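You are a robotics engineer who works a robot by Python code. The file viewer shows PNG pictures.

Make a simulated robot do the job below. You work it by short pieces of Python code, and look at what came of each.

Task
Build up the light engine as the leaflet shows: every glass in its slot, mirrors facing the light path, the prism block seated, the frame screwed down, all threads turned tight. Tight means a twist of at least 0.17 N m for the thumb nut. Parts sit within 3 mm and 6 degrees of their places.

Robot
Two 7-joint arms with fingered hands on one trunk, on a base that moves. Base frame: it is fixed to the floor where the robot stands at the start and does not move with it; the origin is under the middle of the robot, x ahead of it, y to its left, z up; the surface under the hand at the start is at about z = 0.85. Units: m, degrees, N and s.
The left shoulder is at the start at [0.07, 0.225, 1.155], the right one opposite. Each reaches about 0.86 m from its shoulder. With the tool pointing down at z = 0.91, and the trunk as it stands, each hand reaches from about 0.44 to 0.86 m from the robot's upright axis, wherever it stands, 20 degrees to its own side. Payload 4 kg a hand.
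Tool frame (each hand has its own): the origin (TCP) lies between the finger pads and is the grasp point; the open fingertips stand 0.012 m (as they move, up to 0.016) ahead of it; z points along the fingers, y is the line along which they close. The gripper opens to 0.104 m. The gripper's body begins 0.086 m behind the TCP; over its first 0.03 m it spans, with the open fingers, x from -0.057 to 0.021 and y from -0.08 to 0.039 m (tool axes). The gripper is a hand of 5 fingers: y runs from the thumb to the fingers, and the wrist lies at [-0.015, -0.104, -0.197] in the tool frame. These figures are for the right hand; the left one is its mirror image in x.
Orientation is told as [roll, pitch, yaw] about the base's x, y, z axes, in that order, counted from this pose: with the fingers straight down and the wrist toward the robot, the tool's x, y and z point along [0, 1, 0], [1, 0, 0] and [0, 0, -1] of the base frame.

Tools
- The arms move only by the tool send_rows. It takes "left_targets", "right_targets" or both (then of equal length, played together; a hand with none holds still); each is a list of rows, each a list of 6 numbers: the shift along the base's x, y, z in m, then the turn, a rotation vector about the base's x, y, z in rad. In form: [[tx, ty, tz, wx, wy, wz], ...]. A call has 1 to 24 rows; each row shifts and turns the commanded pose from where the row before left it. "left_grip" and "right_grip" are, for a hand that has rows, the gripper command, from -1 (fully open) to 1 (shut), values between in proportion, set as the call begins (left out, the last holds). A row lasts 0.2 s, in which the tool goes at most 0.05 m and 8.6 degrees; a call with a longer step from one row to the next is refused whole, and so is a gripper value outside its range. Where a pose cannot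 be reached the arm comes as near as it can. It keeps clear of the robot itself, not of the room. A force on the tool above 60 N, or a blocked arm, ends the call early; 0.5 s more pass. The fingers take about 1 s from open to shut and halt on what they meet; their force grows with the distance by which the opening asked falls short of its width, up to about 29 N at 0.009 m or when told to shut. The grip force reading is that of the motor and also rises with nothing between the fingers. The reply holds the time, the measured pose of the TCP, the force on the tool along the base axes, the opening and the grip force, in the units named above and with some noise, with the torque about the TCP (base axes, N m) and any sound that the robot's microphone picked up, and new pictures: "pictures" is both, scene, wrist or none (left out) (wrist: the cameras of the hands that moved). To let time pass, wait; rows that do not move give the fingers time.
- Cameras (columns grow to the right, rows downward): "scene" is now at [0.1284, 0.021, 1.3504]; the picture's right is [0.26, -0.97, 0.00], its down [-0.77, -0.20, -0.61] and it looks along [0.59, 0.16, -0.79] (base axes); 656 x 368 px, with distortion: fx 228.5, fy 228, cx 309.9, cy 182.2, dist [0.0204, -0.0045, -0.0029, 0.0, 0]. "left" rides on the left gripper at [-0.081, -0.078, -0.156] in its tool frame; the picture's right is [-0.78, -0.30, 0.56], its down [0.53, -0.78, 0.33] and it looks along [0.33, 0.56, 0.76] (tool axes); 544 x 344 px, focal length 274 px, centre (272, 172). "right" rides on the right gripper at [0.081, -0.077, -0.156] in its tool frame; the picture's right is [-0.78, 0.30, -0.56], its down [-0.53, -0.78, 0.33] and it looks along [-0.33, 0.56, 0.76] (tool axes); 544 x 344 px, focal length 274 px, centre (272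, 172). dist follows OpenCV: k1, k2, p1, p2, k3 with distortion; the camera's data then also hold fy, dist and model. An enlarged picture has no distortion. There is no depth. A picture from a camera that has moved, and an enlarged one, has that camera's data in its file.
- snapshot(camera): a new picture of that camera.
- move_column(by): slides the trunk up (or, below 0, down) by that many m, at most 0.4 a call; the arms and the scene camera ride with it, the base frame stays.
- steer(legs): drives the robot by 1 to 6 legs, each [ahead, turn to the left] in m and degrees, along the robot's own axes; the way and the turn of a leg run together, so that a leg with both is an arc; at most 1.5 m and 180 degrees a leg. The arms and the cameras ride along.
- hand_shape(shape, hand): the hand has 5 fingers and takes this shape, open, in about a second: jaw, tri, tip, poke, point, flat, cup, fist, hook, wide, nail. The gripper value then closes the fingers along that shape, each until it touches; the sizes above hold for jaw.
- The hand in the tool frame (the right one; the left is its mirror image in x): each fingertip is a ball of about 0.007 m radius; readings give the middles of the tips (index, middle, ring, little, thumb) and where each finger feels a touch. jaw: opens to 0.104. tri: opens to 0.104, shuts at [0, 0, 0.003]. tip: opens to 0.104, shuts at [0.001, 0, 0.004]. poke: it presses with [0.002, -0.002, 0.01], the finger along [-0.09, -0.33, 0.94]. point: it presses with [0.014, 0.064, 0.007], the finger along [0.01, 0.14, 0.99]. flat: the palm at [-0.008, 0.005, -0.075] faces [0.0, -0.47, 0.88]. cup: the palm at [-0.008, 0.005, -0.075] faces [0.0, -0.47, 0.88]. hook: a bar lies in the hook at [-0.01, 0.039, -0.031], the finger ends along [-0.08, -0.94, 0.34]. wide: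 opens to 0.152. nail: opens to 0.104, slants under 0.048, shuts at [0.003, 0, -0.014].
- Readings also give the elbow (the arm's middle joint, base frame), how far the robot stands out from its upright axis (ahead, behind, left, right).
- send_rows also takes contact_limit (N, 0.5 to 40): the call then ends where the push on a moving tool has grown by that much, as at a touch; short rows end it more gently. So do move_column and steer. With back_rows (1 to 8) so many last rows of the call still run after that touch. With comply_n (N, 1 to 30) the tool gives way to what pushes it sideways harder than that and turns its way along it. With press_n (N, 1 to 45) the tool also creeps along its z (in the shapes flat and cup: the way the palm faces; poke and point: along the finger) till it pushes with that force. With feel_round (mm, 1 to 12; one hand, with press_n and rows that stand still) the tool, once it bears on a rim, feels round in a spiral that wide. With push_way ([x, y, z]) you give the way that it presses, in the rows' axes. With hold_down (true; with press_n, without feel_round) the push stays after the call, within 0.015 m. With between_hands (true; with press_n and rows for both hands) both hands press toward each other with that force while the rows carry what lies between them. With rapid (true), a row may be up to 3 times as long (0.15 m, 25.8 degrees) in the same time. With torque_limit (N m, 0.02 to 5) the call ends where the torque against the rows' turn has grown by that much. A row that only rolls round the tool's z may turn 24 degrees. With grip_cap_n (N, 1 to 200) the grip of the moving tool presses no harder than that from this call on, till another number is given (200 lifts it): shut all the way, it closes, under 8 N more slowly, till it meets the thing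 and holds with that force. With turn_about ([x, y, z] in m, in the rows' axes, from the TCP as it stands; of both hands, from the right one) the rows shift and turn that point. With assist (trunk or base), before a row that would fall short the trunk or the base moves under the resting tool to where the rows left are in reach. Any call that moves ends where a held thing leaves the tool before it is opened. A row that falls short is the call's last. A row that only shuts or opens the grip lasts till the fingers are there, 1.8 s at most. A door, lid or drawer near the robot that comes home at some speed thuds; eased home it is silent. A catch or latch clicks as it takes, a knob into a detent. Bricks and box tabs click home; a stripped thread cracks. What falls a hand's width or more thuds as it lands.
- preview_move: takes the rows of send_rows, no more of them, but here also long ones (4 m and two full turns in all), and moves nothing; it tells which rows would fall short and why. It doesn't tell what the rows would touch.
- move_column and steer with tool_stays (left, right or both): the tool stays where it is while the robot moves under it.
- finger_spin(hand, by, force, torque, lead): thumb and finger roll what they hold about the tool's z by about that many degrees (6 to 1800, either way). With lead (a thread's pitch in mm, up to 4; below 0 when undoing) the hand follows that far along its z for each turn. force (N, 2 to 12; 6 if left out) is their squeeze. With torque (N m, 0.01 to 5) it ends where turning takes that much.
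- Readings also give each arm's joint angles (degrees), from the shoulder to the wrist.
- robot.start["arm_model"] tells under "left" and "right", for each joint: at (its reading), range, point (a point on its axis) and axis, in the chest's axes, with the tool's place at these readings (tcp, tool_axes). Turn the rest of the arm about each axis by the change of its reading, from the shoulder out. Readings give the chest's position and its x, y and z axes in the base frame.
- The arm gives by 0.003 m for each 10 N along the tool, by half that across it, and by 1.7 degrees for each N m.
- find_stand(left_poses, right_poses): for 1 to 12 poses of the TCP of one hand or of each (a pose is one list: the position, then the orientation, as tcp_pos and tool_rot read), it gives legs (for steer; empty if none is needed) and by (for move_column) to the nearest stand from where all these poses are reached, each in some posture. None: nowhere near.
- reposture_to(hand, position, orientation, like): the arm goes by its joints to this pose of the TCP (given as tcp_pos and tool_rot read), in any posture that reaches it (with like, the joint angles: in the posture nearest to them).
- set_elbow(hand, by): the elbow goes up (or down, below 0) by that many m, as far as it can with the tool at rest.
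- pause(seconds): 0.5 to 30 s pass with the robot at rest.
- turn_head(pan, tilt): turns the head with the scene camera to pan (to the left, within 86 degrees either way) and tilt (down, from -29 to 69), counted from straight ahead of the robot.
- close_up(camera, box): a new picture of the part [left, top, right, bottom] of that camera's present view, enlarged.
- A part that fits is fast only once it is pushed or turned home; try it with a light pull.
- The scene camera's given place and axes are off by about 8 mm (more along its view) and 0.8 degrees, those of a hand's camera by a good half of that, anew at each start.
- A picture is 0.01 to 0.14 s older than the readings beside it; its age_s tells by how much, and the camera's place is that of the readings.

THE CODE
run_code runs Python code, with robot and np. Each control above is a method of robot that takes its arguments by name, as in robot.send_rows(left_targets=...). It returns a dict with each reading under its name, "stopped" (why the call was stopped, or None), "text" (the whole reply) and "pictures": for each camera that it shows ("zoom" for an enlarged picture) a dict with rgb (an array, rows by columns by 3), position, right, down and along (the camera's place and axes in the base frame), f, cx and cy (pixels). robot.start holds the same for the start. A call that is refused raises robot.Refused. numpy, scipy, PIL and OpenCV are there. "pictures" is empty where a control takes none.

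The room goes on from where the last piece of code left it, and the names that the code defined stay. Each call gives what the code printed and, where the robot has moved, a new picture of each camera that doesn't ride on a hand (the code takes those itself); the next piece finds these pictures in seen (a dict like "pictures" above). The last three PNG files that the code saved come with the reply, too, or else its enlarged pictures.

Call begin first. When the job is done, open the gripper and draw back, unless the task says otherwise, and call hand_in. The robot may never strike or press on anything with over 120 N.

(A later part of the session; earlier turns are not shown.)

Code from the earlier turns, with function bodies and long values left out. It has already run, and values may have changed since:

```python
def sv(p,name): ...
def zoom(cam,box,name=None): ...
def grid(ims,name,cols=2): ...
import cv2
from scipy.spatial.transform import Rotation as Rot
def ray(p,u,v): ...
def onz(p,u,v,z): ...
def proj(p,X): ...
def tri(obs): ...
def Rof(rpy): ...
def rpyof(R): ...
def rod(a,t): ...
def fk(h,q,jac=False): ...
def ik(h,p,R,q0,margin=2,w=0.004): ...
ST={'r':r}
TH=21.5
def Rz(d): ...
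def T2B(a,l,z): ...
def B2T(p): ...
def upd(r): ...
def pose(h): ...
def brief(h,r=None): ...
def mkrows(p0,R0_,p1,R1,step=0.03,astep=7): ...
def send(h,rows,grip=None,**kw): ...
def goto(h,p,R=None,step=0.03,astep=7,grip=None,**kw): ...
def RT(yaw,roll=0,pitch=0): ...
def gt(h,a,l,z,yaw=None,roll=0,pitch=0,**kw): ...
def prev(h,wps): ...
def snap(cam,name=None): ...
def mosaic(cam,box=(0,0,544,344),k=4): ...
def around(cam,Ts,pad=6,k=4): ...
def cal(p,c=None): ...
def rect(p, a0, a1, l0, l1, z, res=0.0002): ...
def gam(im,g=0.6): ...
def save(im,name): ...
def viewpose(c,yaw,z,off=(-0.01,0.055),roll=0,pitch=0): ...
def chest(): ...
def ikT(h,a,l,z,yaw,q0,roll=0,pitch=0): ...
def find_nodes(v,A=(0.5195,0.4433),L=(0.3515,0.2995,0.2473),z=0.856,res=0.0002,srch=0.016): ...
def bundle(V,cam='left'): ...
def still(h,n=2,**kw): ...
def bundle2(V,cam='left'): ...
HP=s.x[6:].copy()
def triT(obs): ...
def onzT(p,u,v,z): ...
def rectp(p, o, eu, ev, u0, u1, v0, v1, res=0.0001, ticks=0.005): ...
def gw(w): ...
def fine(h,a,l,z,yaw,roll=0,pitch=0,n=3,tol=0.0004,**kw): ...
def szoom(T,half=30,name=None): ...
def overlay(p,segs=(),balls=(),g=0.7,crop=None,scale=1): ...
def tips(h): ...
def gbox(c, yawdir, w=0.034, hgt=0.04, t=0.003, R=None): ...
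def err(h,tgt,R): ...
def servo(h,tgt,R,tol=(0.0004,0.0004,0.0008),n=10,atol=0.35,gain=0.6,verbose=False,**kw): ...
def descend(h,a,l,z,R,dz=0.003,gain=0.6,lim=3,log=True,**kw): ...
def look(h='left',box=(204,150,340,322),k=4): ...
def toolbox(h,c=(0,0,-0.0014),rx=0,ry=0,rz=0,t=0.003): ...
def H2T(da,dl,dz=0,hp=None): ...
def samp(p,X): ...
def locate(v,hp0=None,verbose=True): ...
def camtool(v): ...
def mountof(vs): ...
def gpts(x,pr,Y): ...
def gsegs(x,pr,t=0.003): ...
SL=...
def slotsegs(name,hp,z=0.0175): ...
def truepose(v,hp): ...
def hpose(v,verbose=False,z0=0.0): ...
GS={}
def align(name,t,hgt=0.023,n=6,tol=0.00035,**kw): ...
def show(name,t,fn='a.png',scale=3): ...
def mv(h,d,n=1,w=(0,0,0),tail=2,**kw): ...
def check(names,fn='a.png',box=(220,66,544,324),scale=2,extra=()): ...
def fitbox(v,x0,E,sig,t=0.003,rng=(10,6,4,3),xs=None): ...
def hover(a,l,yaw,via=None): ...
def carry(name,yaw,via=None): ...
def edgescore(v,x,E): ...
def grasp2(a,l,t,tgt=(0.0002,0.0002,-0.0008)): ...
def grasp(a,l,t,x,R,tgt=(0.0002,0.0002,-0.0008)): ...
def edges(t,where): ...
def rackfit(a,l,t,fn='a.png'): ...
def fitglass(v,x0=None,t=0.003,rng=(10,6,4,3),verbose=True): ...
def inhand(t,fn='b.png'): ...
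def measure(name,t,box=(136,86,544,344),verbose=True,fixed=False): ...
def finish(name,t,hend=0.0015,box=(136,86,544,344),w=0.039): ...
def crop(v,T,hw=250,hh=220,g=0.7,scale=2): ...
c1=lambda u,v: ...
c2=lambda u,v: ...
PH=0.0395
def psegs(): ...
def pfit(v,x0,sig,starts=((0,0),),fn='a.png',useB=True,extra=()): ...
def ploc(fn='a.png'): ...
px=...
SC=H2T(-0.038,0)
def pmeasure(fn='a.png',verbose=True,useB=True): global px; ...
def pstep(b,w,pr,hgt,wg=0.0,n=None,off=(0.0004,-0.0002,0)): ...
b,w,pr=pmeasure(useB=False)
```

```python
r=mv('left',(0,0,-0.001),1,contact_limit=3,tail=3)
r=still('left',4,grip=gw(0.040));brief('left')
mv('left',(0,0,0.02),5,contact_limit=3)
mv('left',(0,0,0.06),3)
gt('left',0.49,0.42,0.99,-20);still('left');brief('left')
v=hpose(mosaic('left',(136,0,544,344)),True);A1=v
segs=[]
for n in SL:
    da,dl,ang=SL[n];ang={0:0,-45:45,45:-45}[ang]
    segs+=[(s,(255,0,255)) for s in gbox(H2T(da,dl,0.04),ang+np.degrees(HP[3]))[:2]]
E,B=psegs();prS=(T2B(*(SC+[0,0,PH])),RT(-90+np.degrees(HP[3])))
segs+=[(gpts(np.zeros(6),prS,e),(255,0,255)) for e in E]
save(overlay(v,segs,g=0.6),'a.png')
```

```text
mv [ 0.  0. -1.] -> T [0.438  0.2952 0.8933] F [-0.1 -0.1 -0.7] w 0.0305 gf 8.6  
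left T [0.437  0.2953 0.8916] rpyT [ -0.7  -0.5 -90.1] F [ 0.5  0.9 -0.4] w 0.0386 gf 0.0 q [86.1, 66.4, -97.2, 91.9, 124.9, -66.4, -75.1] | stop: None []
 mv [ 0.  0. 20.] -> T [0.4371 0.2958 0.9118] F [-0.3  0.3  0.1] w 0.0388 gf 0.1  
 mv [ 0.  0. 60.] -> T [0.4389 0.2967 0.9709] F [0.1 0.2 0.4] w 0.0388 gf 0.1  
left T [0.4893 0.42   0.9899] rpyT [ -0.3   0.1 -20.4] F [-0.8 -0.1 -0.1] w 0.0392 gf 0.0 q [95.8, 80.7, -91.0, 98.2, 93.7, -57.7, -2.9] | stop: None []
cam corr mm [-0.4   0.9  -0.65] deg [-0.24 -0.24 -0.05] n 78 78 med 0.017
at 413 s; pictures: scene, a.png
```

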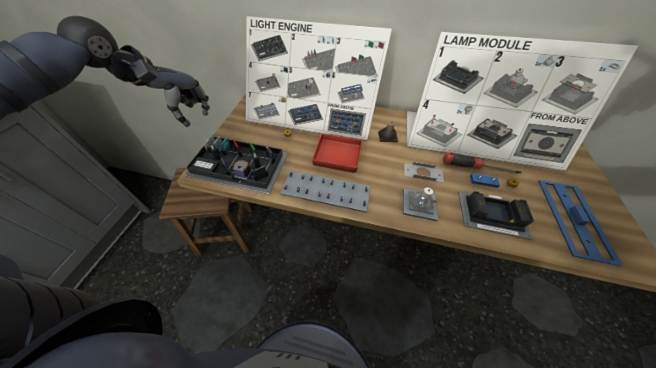

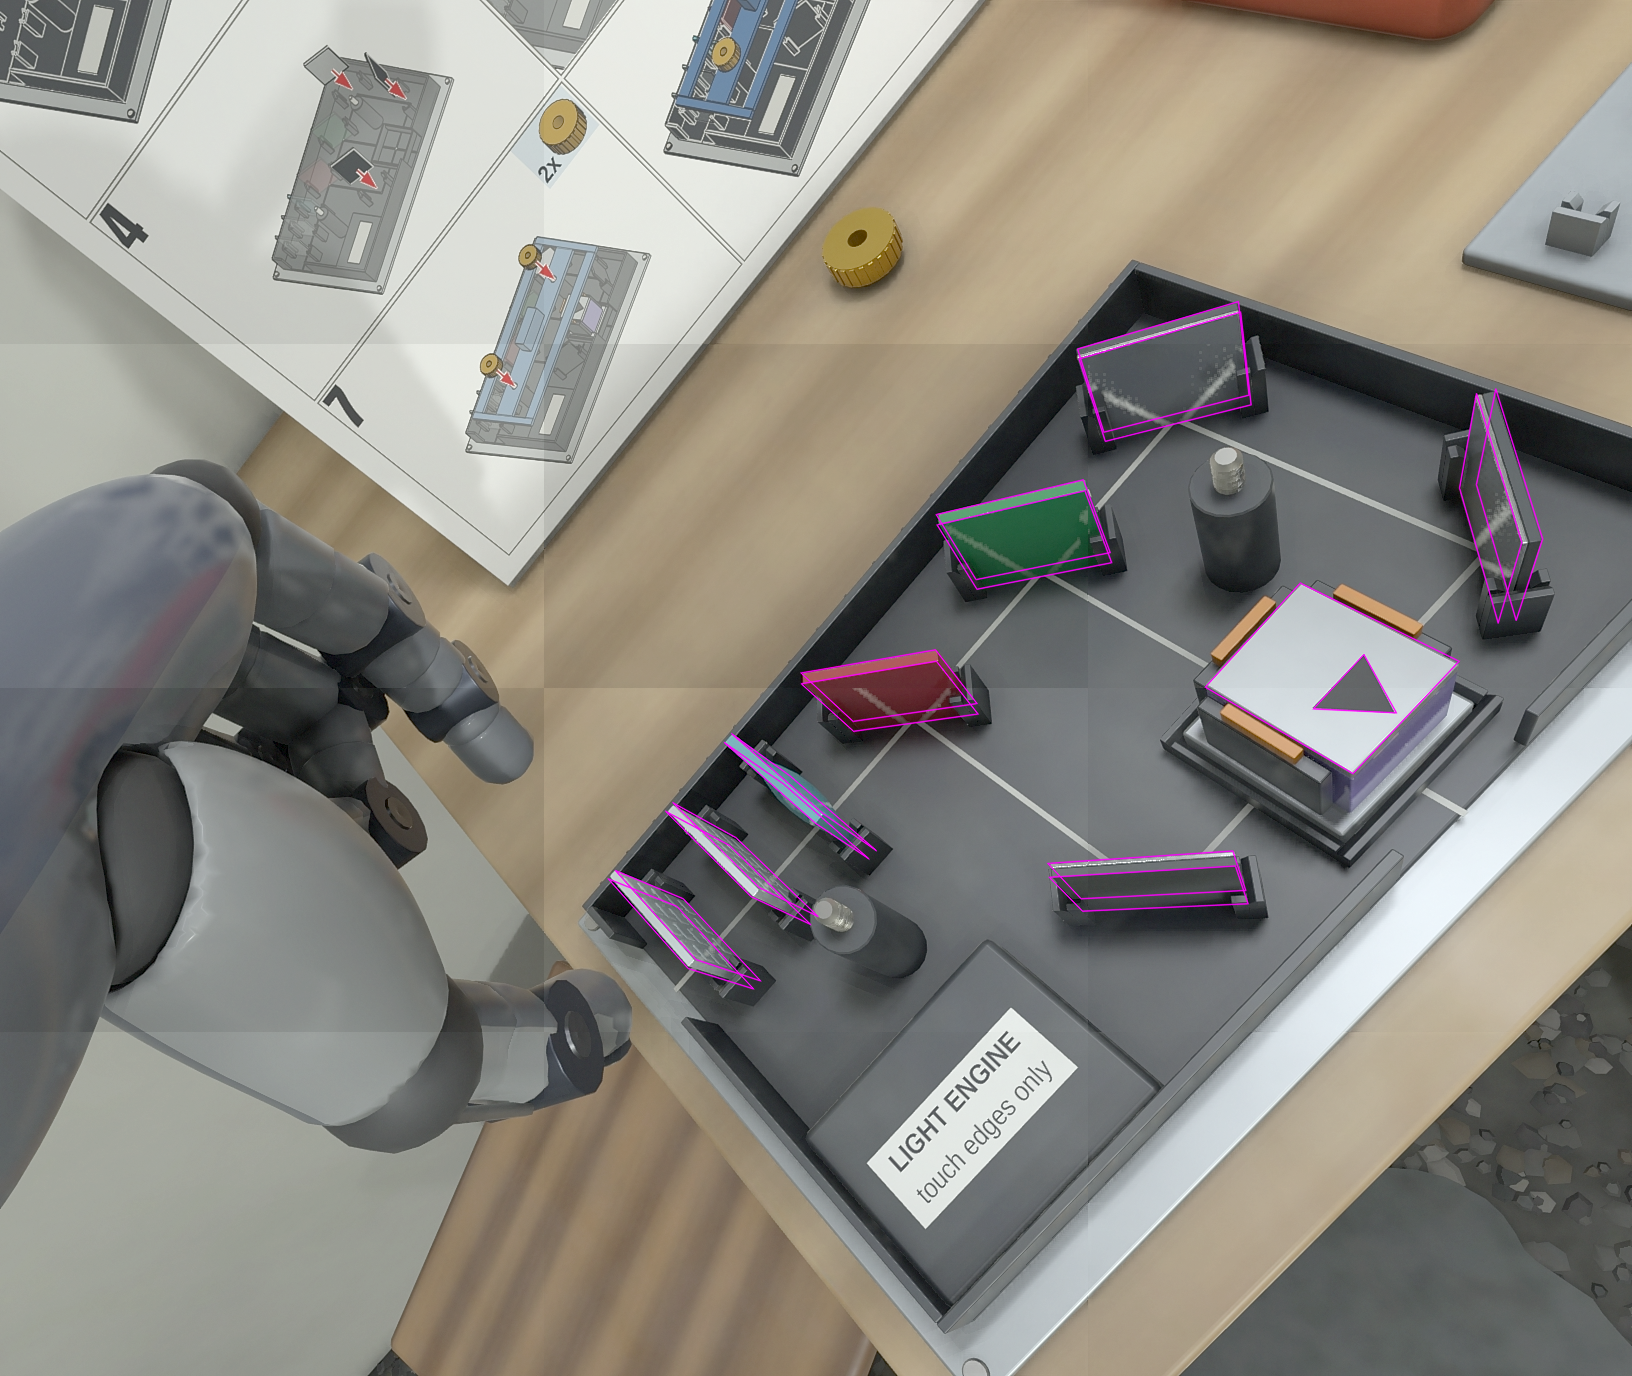

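```python
r=upd(robot.turn_head(pan=-35,tilt=45))
s_=snap('scene');u,w_=proj(s_,T2B(0.5,-0.528,0.855))[0];print(u,w_)
zf=zoom('scene',[u-70,w_-45,u+70,w_+45]);zf['cam']=None
a=rectp(zf,(0.5,-0.528,0.853),(0,-1,0),(1,0,0),-0.08,0.14,-0.13,0.13,res=0.0003,ticks=0.01)
r=upd(robot.turn_head(pan=10,tilt=40))
s_=snap('scene');u,w_=proj(s_,T2B(0.69,0.07,0.90))[0];print(u,w_)
zl=zoom('scene',[u-34,w_-22,u+34,w_+22])
save(a,'a.png');save(cv2.resize(zl['rgb'],None,fx=2,fy=2,interpolation=cv2.INTER_CUBIC),'b.png');save(cv2.resize(zf['rgb'],None,fx=2,fy=2,interpolation=cv2.INTER_CUBIC),'c.png')
```

```text
350.32053836638465 158.3259225877052
323.4703084296021 174.70515617167587
at 416 s; pictures: scene, a.png, b.png, c.png
```

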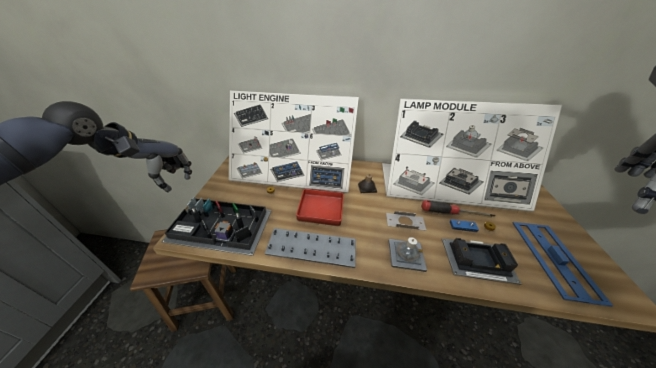

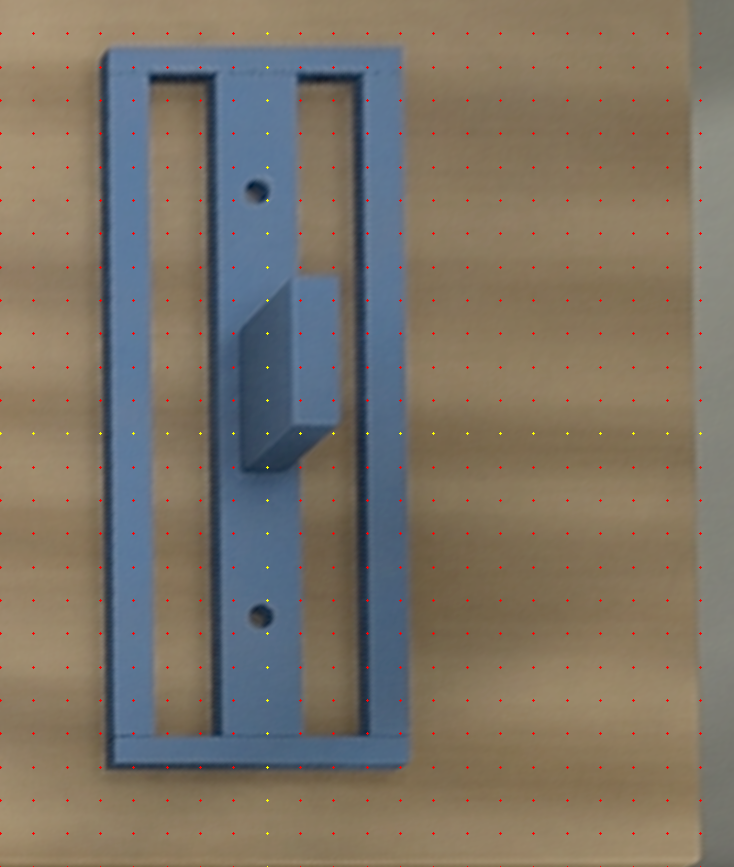

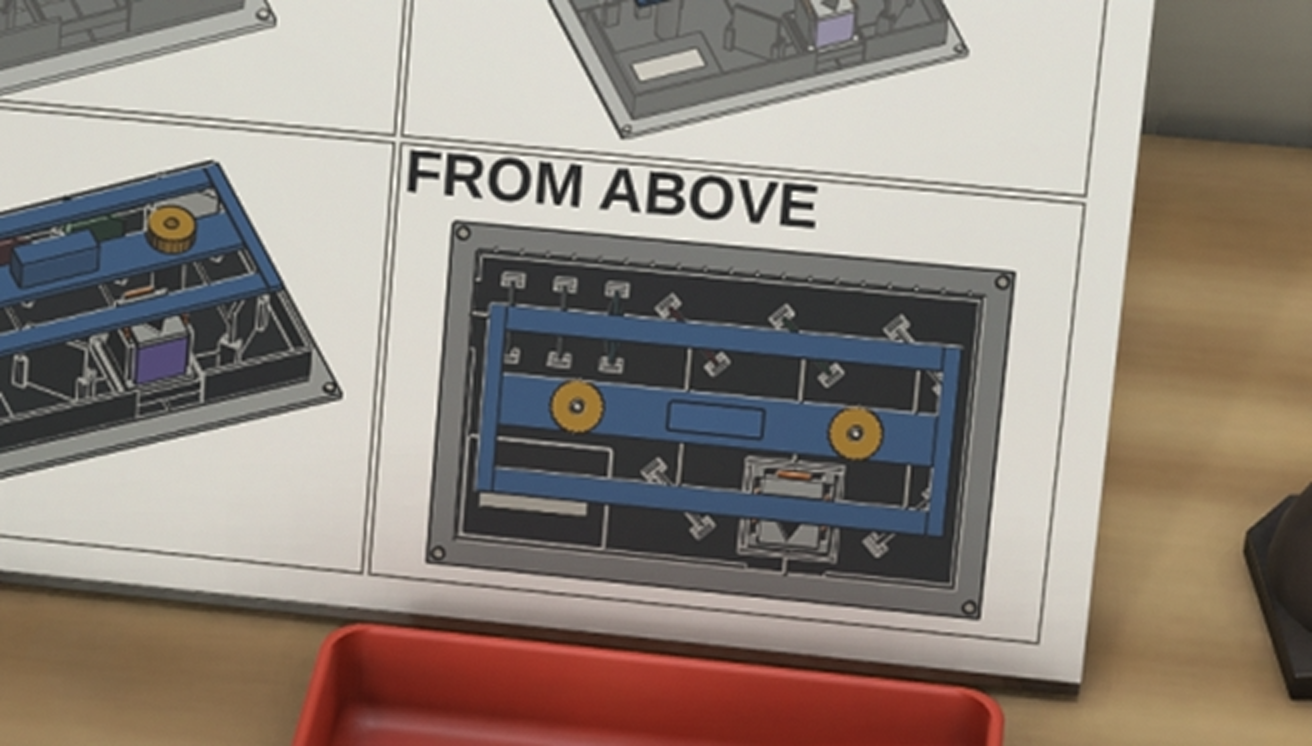

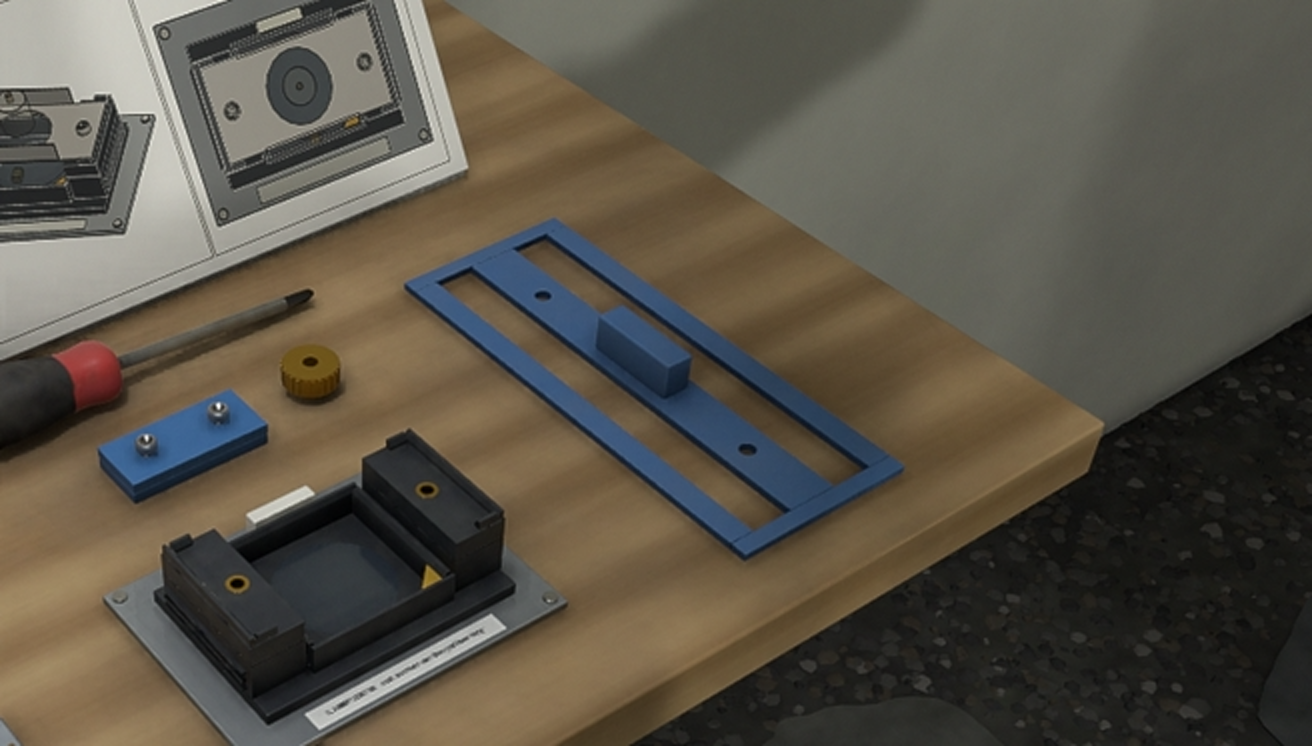

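```python
print(prev('right',[(0.36,-0.36,1.12,-30)]).split('\n')[0])
gt('left',0.47,0.28,1.03,-20);brief('left')
FH=np.array([0.509,-0.526])
print(robot.find_stand(left_poses=[list(map(float,T2B(FH[0],FH[1],z)))+[0,0,TH-90] for z in (0.865,0.98)]))
r=upd(robot.turn_head(pan=-80,tilt=35));sv(r['pictures']['scene'],'a.png')
print(ST['r']['stands out'],B2T(ST['r']['right_elbow']))
```

```text
every row is in reach
left T [0.47   0.2795 1.03  ] rpyT [  0.4  -0.2 -19.7] F [ 0.2 -0.1  0.4] w 0.0392 gf 0.0 q [106.4, 71.3, -95.0, 115.3, 82.4, -63.9, 27.7] | stop: None []
{'stopped': None, 'text': 'legs: [[0.0, -45.0], [0.3182, 0.0], [0.0, 45.0]]\nby: 0.0', 'legs': [[0.0, -45.0], [0.3182, 0.0], [0.0, 45.0]], 'by': 0.0, 'pictures': {}}
[0.568, 0.27, 0.6, 0.609] [ 0.1264 -0.5364  1.14  ]
at 419 s; pictures: scene, a.png
```

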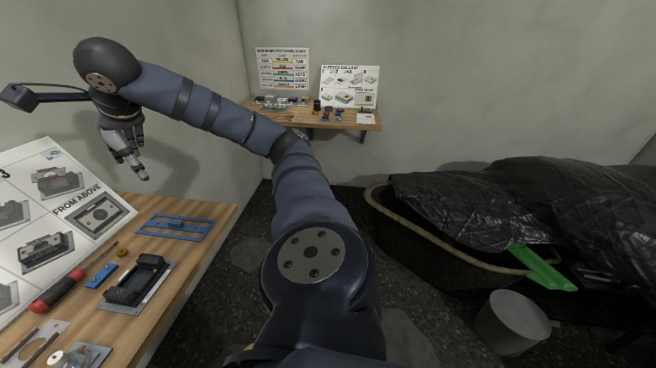

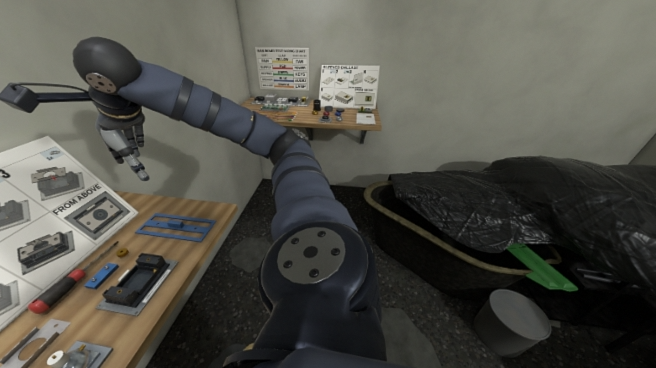

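```python
gt('right',0.38,-0.38,1.12,-30)
r=upd(robot.steer(legs=[[0,-60]]));print(r['robot x, y, heading'],r['stopped']);brief('left')
r=upd(robot.turn_head(pan=10,tilt=45))
print(prev('left',[(FH[0]+0.03,FH[1],1.0,-90),(FH[0],FH[1],0.865,-90)]).split('\n')[0])
print(ikT('left',FH[0],FH[1],0.865,-90,ST['r']['left_joint angles']))
```

```text
[-0.0461, -0.015, -38.2] None
left T [ 0.4562 -0.305   1.0312] rpyT [  0.3  -0.1 -79. ] F [-0.2  0.1  0.5] w 0.0392 gf 0.0 q [106.2, 71.1, -94.8, 115.0, 82.5, -63.9, 27.6] | stop: None []
every row is in reach
(array([ 68.5575,  27.2572, -58.6969,  51.3563,  70.9799, -57.587 , -14.7529]), np.float64(5.616855050040367e-06), np.float64(49.356344914574606), array([ 0.354 ,  0.3607, -0.1001]))
at 426 s; pictures: scene
```

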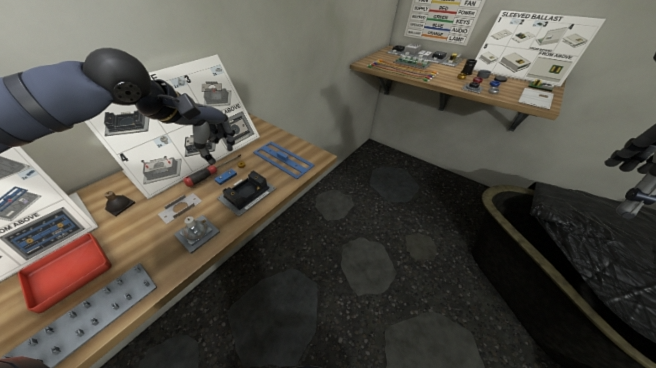

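```python
FB=[(0.39,-0.58,.85),(0.39,-0.47,.85),(0.63,-0.38,.87),(0.63,-0.58,.87)]
gt('left',0.50,-0.44,1.0,-70);still('left');brief('left')
F1=around('left',FB)
print(prev('left',[(0.56,-0.55,0.98,-90)]).split('\n')[0])
gt('left',0.56,-0.55,0.98,-90);still('left');brief('left')
F2=around('left',FB)
save(gam(F1['rgb'],0.8),'a.png');save(gam(F2['rgb'],0.8),'b.png')
```

```text
left T [ 0.5014 -0.4409  0.999 ] rpyT [  0.2   0.  -70.1] F [-0.2  0.6  0.6] w 0.0392 gf 0.0 q [98.8, 48.5, -95.8, 86.4, 76.7, -58.8, 32.4] | stop: None []
every row is in reach
left T [ 0.5582 -0.5501  0.9813] rpyT [ -0.2  -0.1 -89.8] F [ 0.4 -0.1  0.1] w 0.0392 gf 0.1 q [90.6, 18.5, -81.5, 22.0, 100.5, -61.2, -31.0] | stop: None []
at 430 s; pictures: scene, a.png, b.png
```

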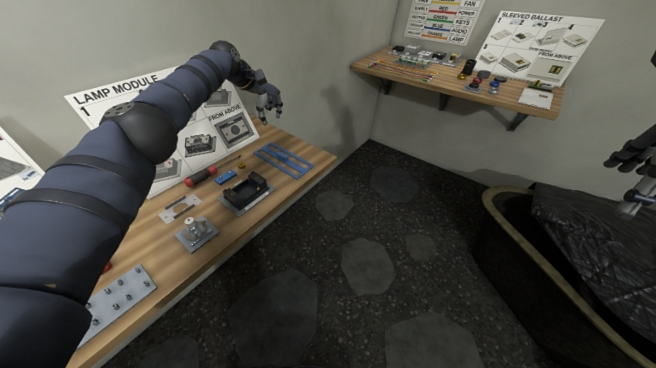

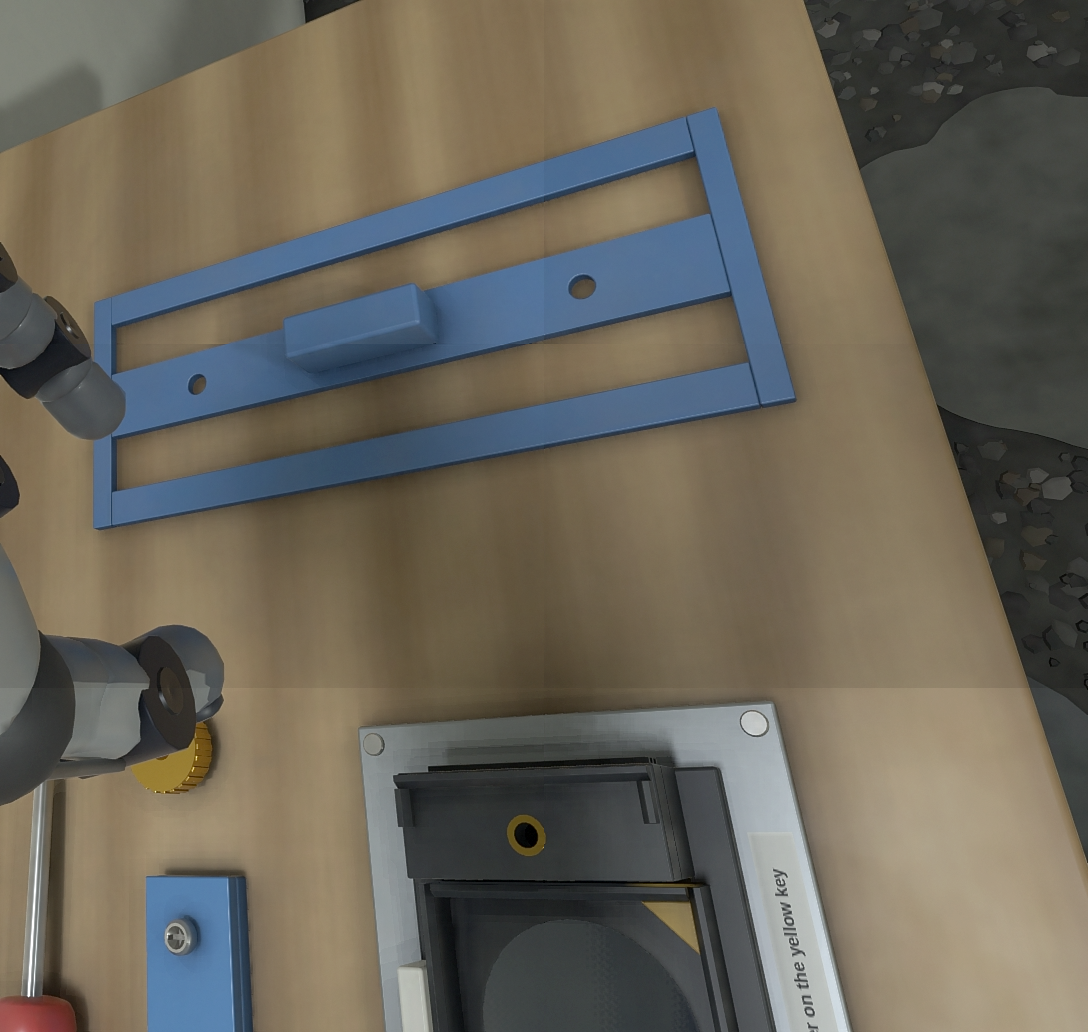

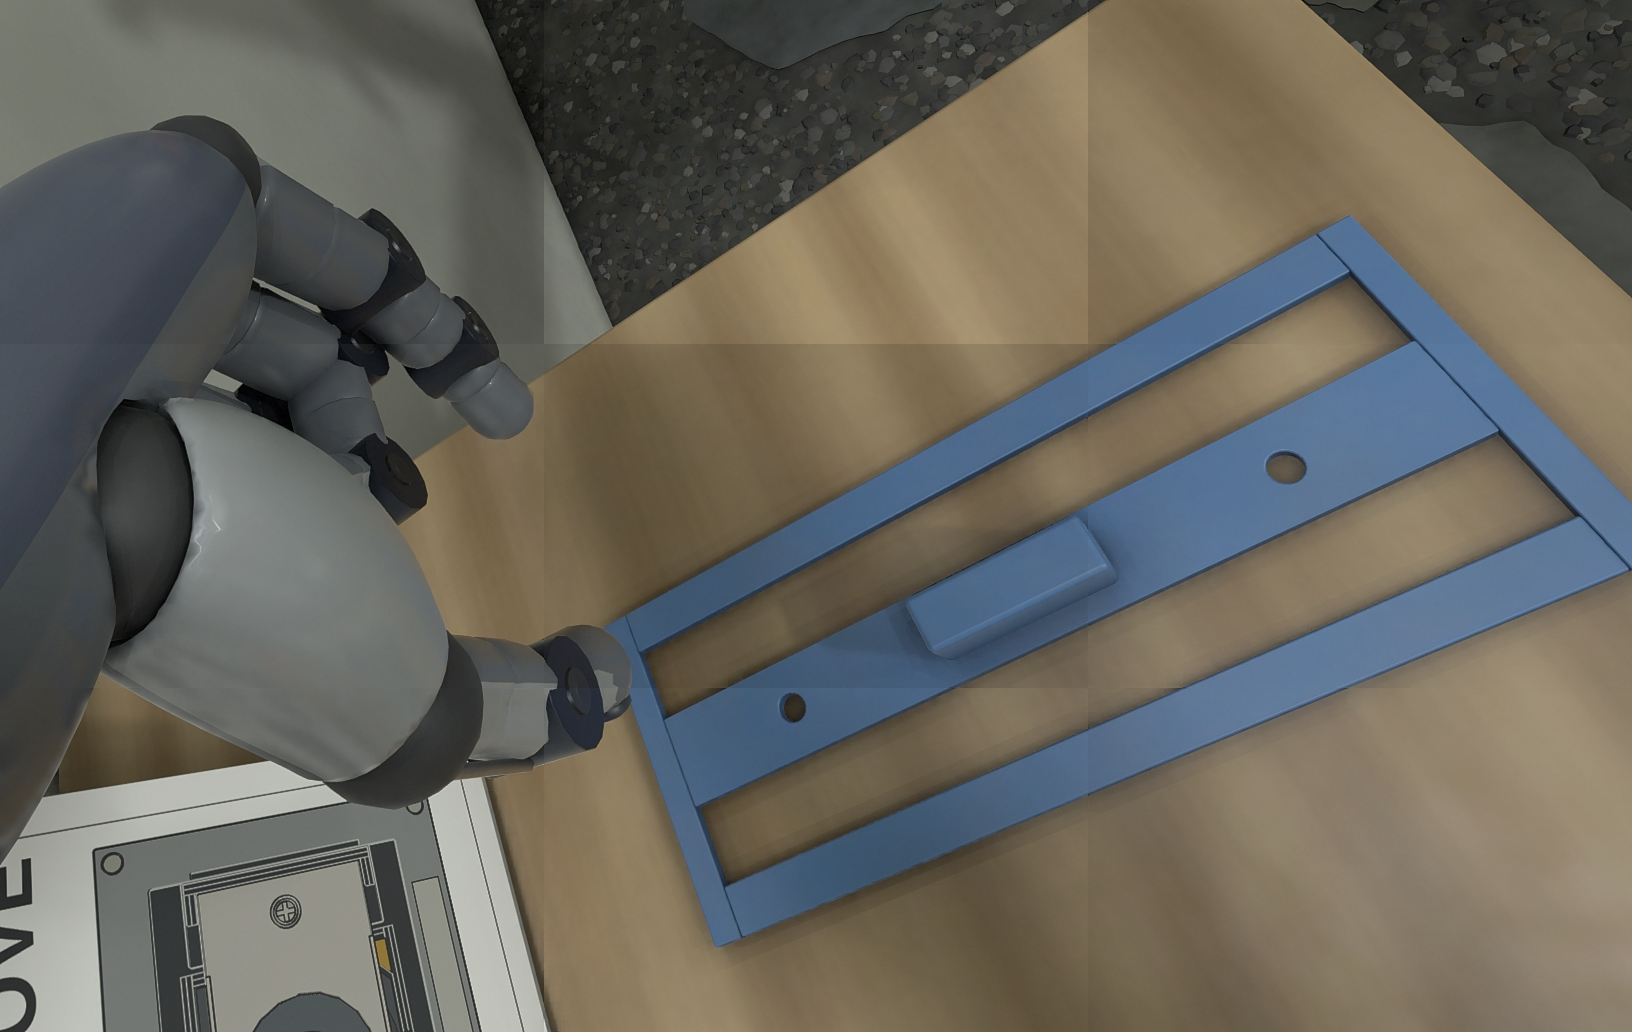

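```python
FP={}
for n,(a,b) in dict(holeN=((582,286.5),(1286,467.5)),holeF=((197.5,383.5),(792,707)),cNR=((716,108),(1350,215)),cFL=((94,527),(717,946)),hNR=((414,284),(1080,515)),hFR=((284,319),(905,600)),hNL=((421,320),(1108,561)),hFL=((287,357),(931,652))).items():
    X,e=triT([(F1,*a),(F2,*b)]);FP[n]=X;print(n,X,e)
print(np.linalg.norm(FP['holeN']-FP['holeF']))
for v in (F1,F2):
    a,b=[onzT(v,*p,0.853) for p in (((582,286.5),(197.5,383.5)) if v is F1 else ((1286,467.5),(792,707)))];print(a,b,np.linalg.norm(a-b))
FC=(a+b)/2;d=b-a;FA=np.degrees(np.arctan2(d[1],d[0]));print(FC,FA)
ea=Rz(FA)@[1,0,0];el=Rz(FA)@[0,1,0]
save(rectp(F2,FC,ea,el,-0.115,0.115,-0.05,0.05,res=0.000125),'a.png')
```

```text
holeN [ 0.4397 -0.5298  0.8566] [0.2 0.2]
holeF [ 0.5662 -0.5303  0.8571] [0.2 0.2]
cNR [ 0.3962 -0.5734  0.8552] [0.1 0.1]
cFL [ 0.6085 -0.4869  0.8588] [0. 0.]
hNR [ 0.4809 -0.5352  0.8764] [0.2 0.2]
hFR [ 0.5244 -0.537   0.8733] [0.1 0.1]
hNL [ 0.4812 -0.5246  0.8736] [0. 0.]
hFL [ 0.5247 -0.524   0.8731] [0.2 0.2]
0.12650197626914772
[ 0.4402 -0.5317  0.853 ] [ 0.5685 -0.5323  0.853 ] 0.12827075212130812
[ 0.4395 -0.5304  0.853 ] [ 0.5677 -0.5311  0.853 ] 0.12823884997520799
[ 0.5036 -0.5308  0.853 ] -0.2911319925260153
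at 430 s; pictures: a.png
```

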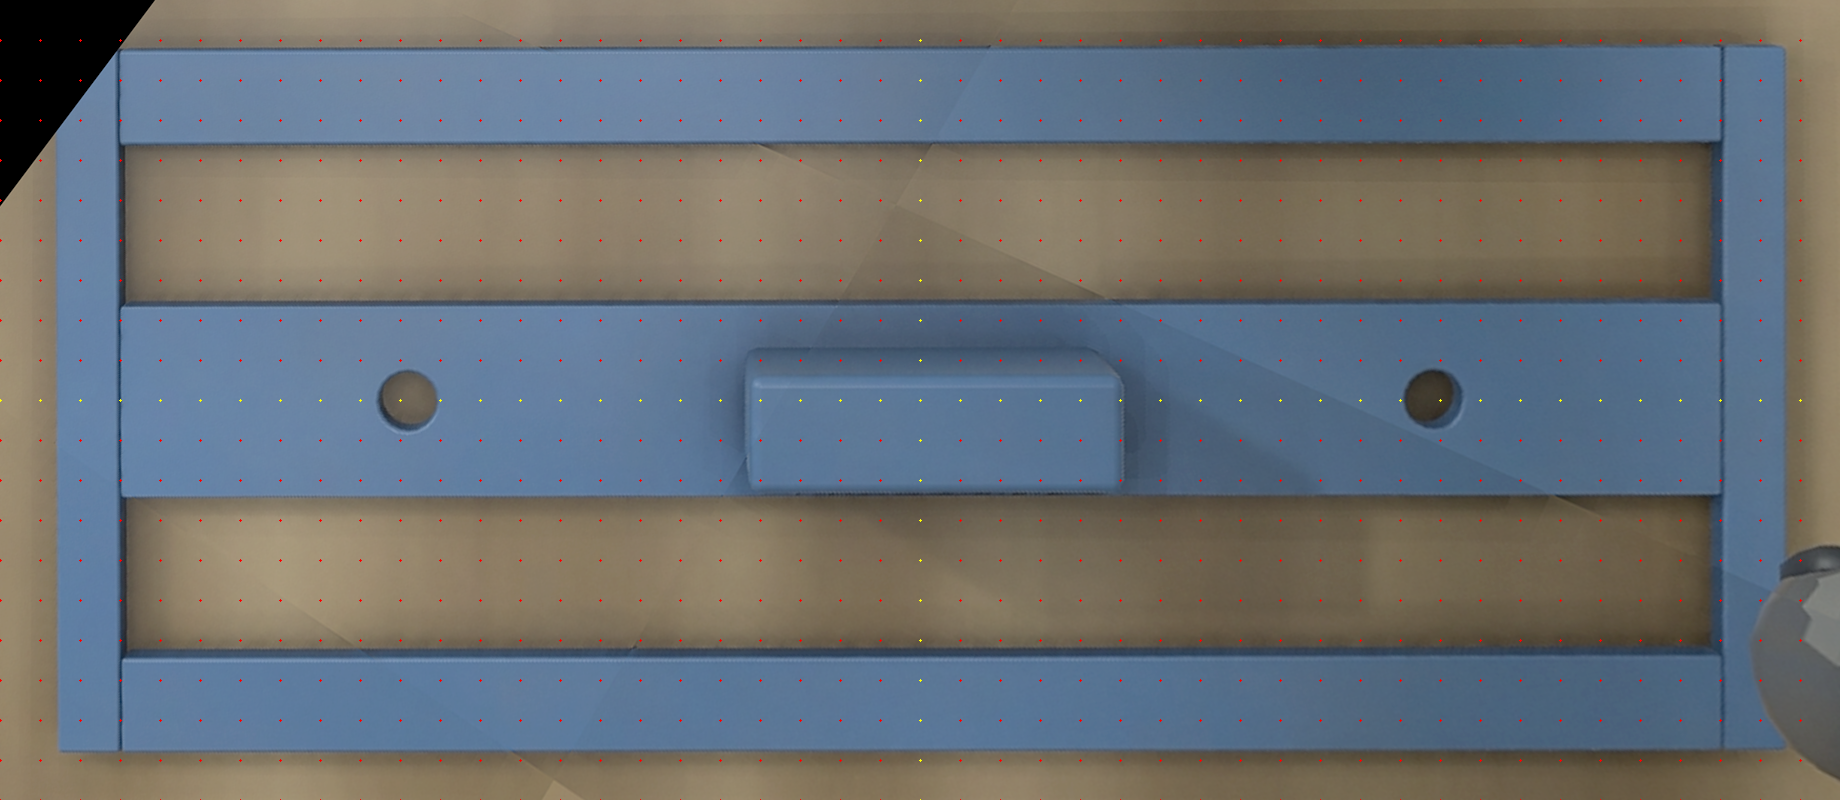

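```python
def fsegs():
    E=[]
    for y in (-0.044,-0.032,-0.012,0.012,0.032,0.044):
        E.append(((-0.098,y,0),(-0.025,y,0)))
    for y in (-0.044,-0.032,-0.012,0.012,0.032,0.044):
        if abs(y)>0.04: E.append(((-0.025,y,0),(0.0,y,0)))
    E+=[((-0.108,-0.042,0),(-0.108,0.042,0)),((-0.1,-0.03,0),(-0.1,-0.014,0)),((-0.1,0.014,0),(-0.1,0.03,0))]
    return E
def circ(c,r,n=32,z=0): return [(c[0]+r*np.cos(t),c[1]+r*np.sin(t),z) for t in np.linspace(0,2*np.pi,n+1)]
def fsil(pr,cam):
    # silhouette edges against the table: top or bottom rim, whichever the camera sees outermost
    c=(cam-pr[0])@pr[1];E=[]
    for y,sgn in ((-0.044,-1),(-0.032,1),(-0.012,-1),(0.012,1),(0.032,-1),(0.044,1)):
        z=0.003 if (c[1]-y)*sgn>0 else 0
        E.append(((-0.096,y,z),(-0.03 if abs(y)<0.04 else -0.01,y,z)))
    z=0.003 if c[0]<-0.108 else 0;E.append(((-0.108,-0.042,z),(-0.108,0.042,z)))
    z=0.003 if c[0]>-0.1 else 0;E+=[((-0.1,-0.028,z),(-0.1,-0.016,z)),((-0.1,0.016,z),(-0.1,0.028,z))]
    return E
def ffit(v,x0,sig,fn='a.png',starts=((0,0),),extra=(),rng=(8,5,3)):
    pr=camtool(v);x0=np.array(x0,float)
    Q=Rot.from_euler('xyz',x0[3:],degrees=True).as_matrix()
    E=fsil((pr[0]+pr[1]@x0[:3],pr[1]@Q),cal(v)['position']);C=[]
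    for dx,dy in starts:
        x,n,md=fitbox(v,x0,E,sig,rng=rng,xs=x0+[dx,dy,0,0,0,0]);C.append((edgescore(v,x,E),x,n,md))
    sc,x,n,md=max(C,key=lambda c:c[0])
    print('frame in tool mm',(x[:3]*1000).round(2),x[3:].round(2),'prior',(x0[:3]*1000).round(1),n,'%.2f score %.1f'%(md,sc))
    S=[(gpts(x,pr,e),(255,0,255)) for e in E]+[(gpts(x,pr,circ((s*0.064,0),0.0038)),(255,0,255)) for s in (-1,1)]
    save(overlay(v,S+list(extra)),fn)
    return x,pr[1]
FY=-90+FA
gt('left',FC[0],FC[1],0.96,FY);r=upd(robot.hand_shape(shape='tri',hand='left'))
gt('left',FC[0],FC[1],0.93,FY,grip=gw(0.028),step=0.01);still('left',4)
gt('left',FC[0],FC[1],0.895,FY,step=0.007,contact_limit=3);still('left');brief('left');print(ST['r']['left_fingertips'])
FBX=(204,43,544,301)
def floc(fn='a.png'):
    v=mosaic('left',(136,43,544,301));p,R=camtool(v)
    Q=Rot.from_matrix(R.T@RT(FY)).as_euler('xyz',degrees=True)
    return ffit(v,np.r_[R.T@(T2B(*FC)-p),Q],[.001,.001,.0005,0.2,0.2,0.5],fn,[(a,b) for a in (-.001,.001) for b in (-.001,.001)])
x,R=floc()
```

```text
left T [ 0.5035 -0.5305  0.8938] rpyT [  0.    0.1 -90.3] F [0.6 0.3 0. ] w 0.0281 gf 0.0 q [83.1, 30.3, -88.7, 52.6, 93.4, -48.3, -11.1] | stop: None []
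[[-0.009, 0.0205, 0.0036], [0.0094, 0.0206, 0.0043], [0.025, -0.0072, -0.0548], [0.0366, -0.0085, -0.0625], [-0.0003, -0.0222, 0.0028]]
frame in tool mm [-0.16  0.87 40.52] [-0.18  0.2  -0.1 ] prior [-1.3 -0.2 39.5] 272 0.26 score 29.8
at 437 s; pictures: scene, a.png
```

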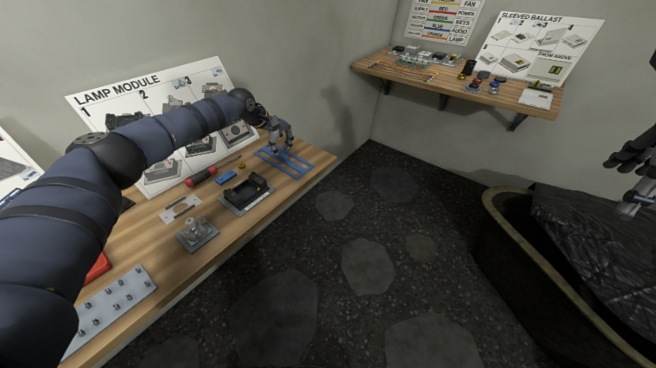

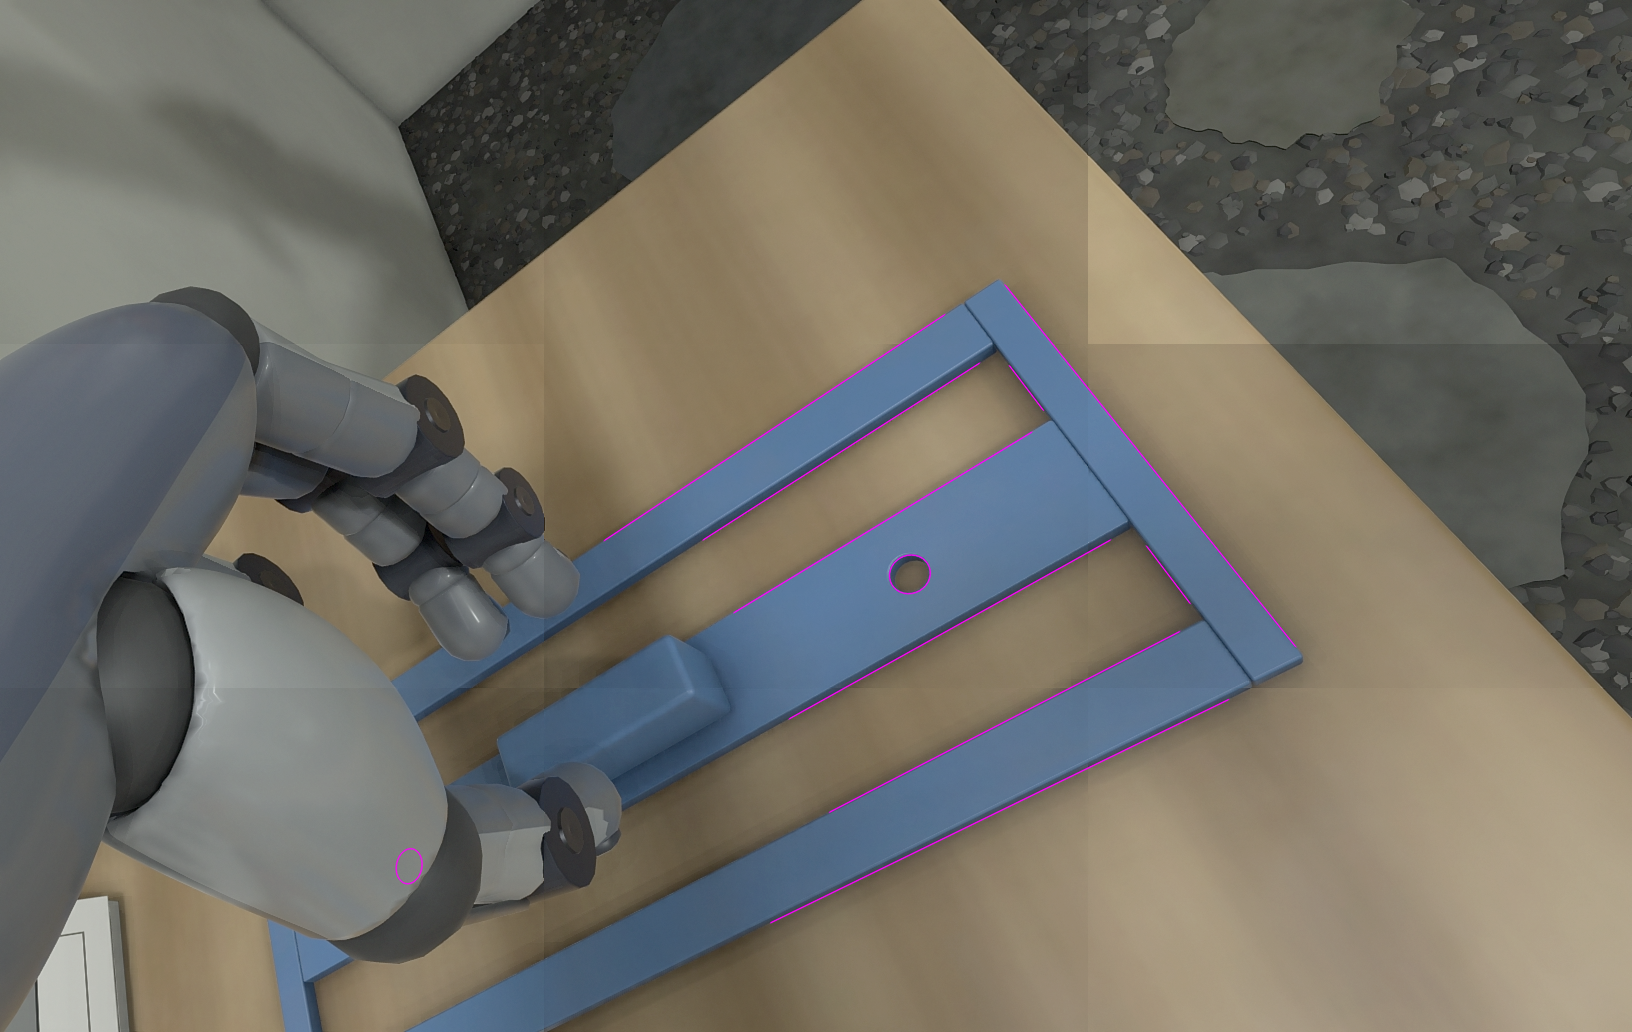

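```python
tg=np.array([0,0,0.0148]);d=B2T(R@(x[:3]-tg))
r=mv('left',d,8,contact_limit=3)
if not r['stopped']:
    r=send('left',[[0]*6]*5,grip=1,grip_cap_n=14);print('closed',r['left_grip_width'],r['left_finger_force'],r.get('left_touch'),r['left_mean force'])
    r=send('left',[[0,0,0.002,0,0,0]]*4+[[0,0,0.005,0,0,0]]*4+[[0]*6]*4);brief('left');print(r['left_mean force'])
    v=mosaic('left',(136,43,544,301))
    fx,R=ffit(v,np.r_[tg,0,0,0],[.002,.002,.002,3,3,3],'a.png',[(a,b) for a in (-.001,.001) for b in (-.001,.001)],rng=(14,8,5,3))
    szoom((FC[0],FC[1],0.89),30,'b.png')
```

```text
mv [ -0.2  -0.8 -25.7] -> T [ 0.5033 -0.5322  0.8682] F [ 0.1 -0.3  0.1] w 0.0281 gf 0.0  
closed 0.0072 14.6 [[-0.0094, 0.0047, 0.0043], [0.0091, 0.005, 0.0043], None, None, [0.0005, -0.0095, 0.0032]] [0.02, -0.16, 0.33]
left T [ 0.5038 -0.5299  0.8964] rpyT [  0.    0.1 -90.2] F [ 0.9 -0.  -1.7] w 0.0073 gf 13.8 q [85.1, 30.6, -91.7, 53.2, 95.6, -47.6, -10.6] | stop: None ['left_touch: [[-0.0087, 0.0045, 0.004], [0.0089, 0.0044, 0.0039], -, -, [0.0, -0.0099, 0.0035]]']
[0.0, 0.34, -0.91]
frame in tool mm [ 0.92 -1.64 16.78] [0.04 0.78 2.07] prior [ 0.   0.  14.8] 268 0.32 score 30.0
at 443 s; pictures: scene, a.png, b.png
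```

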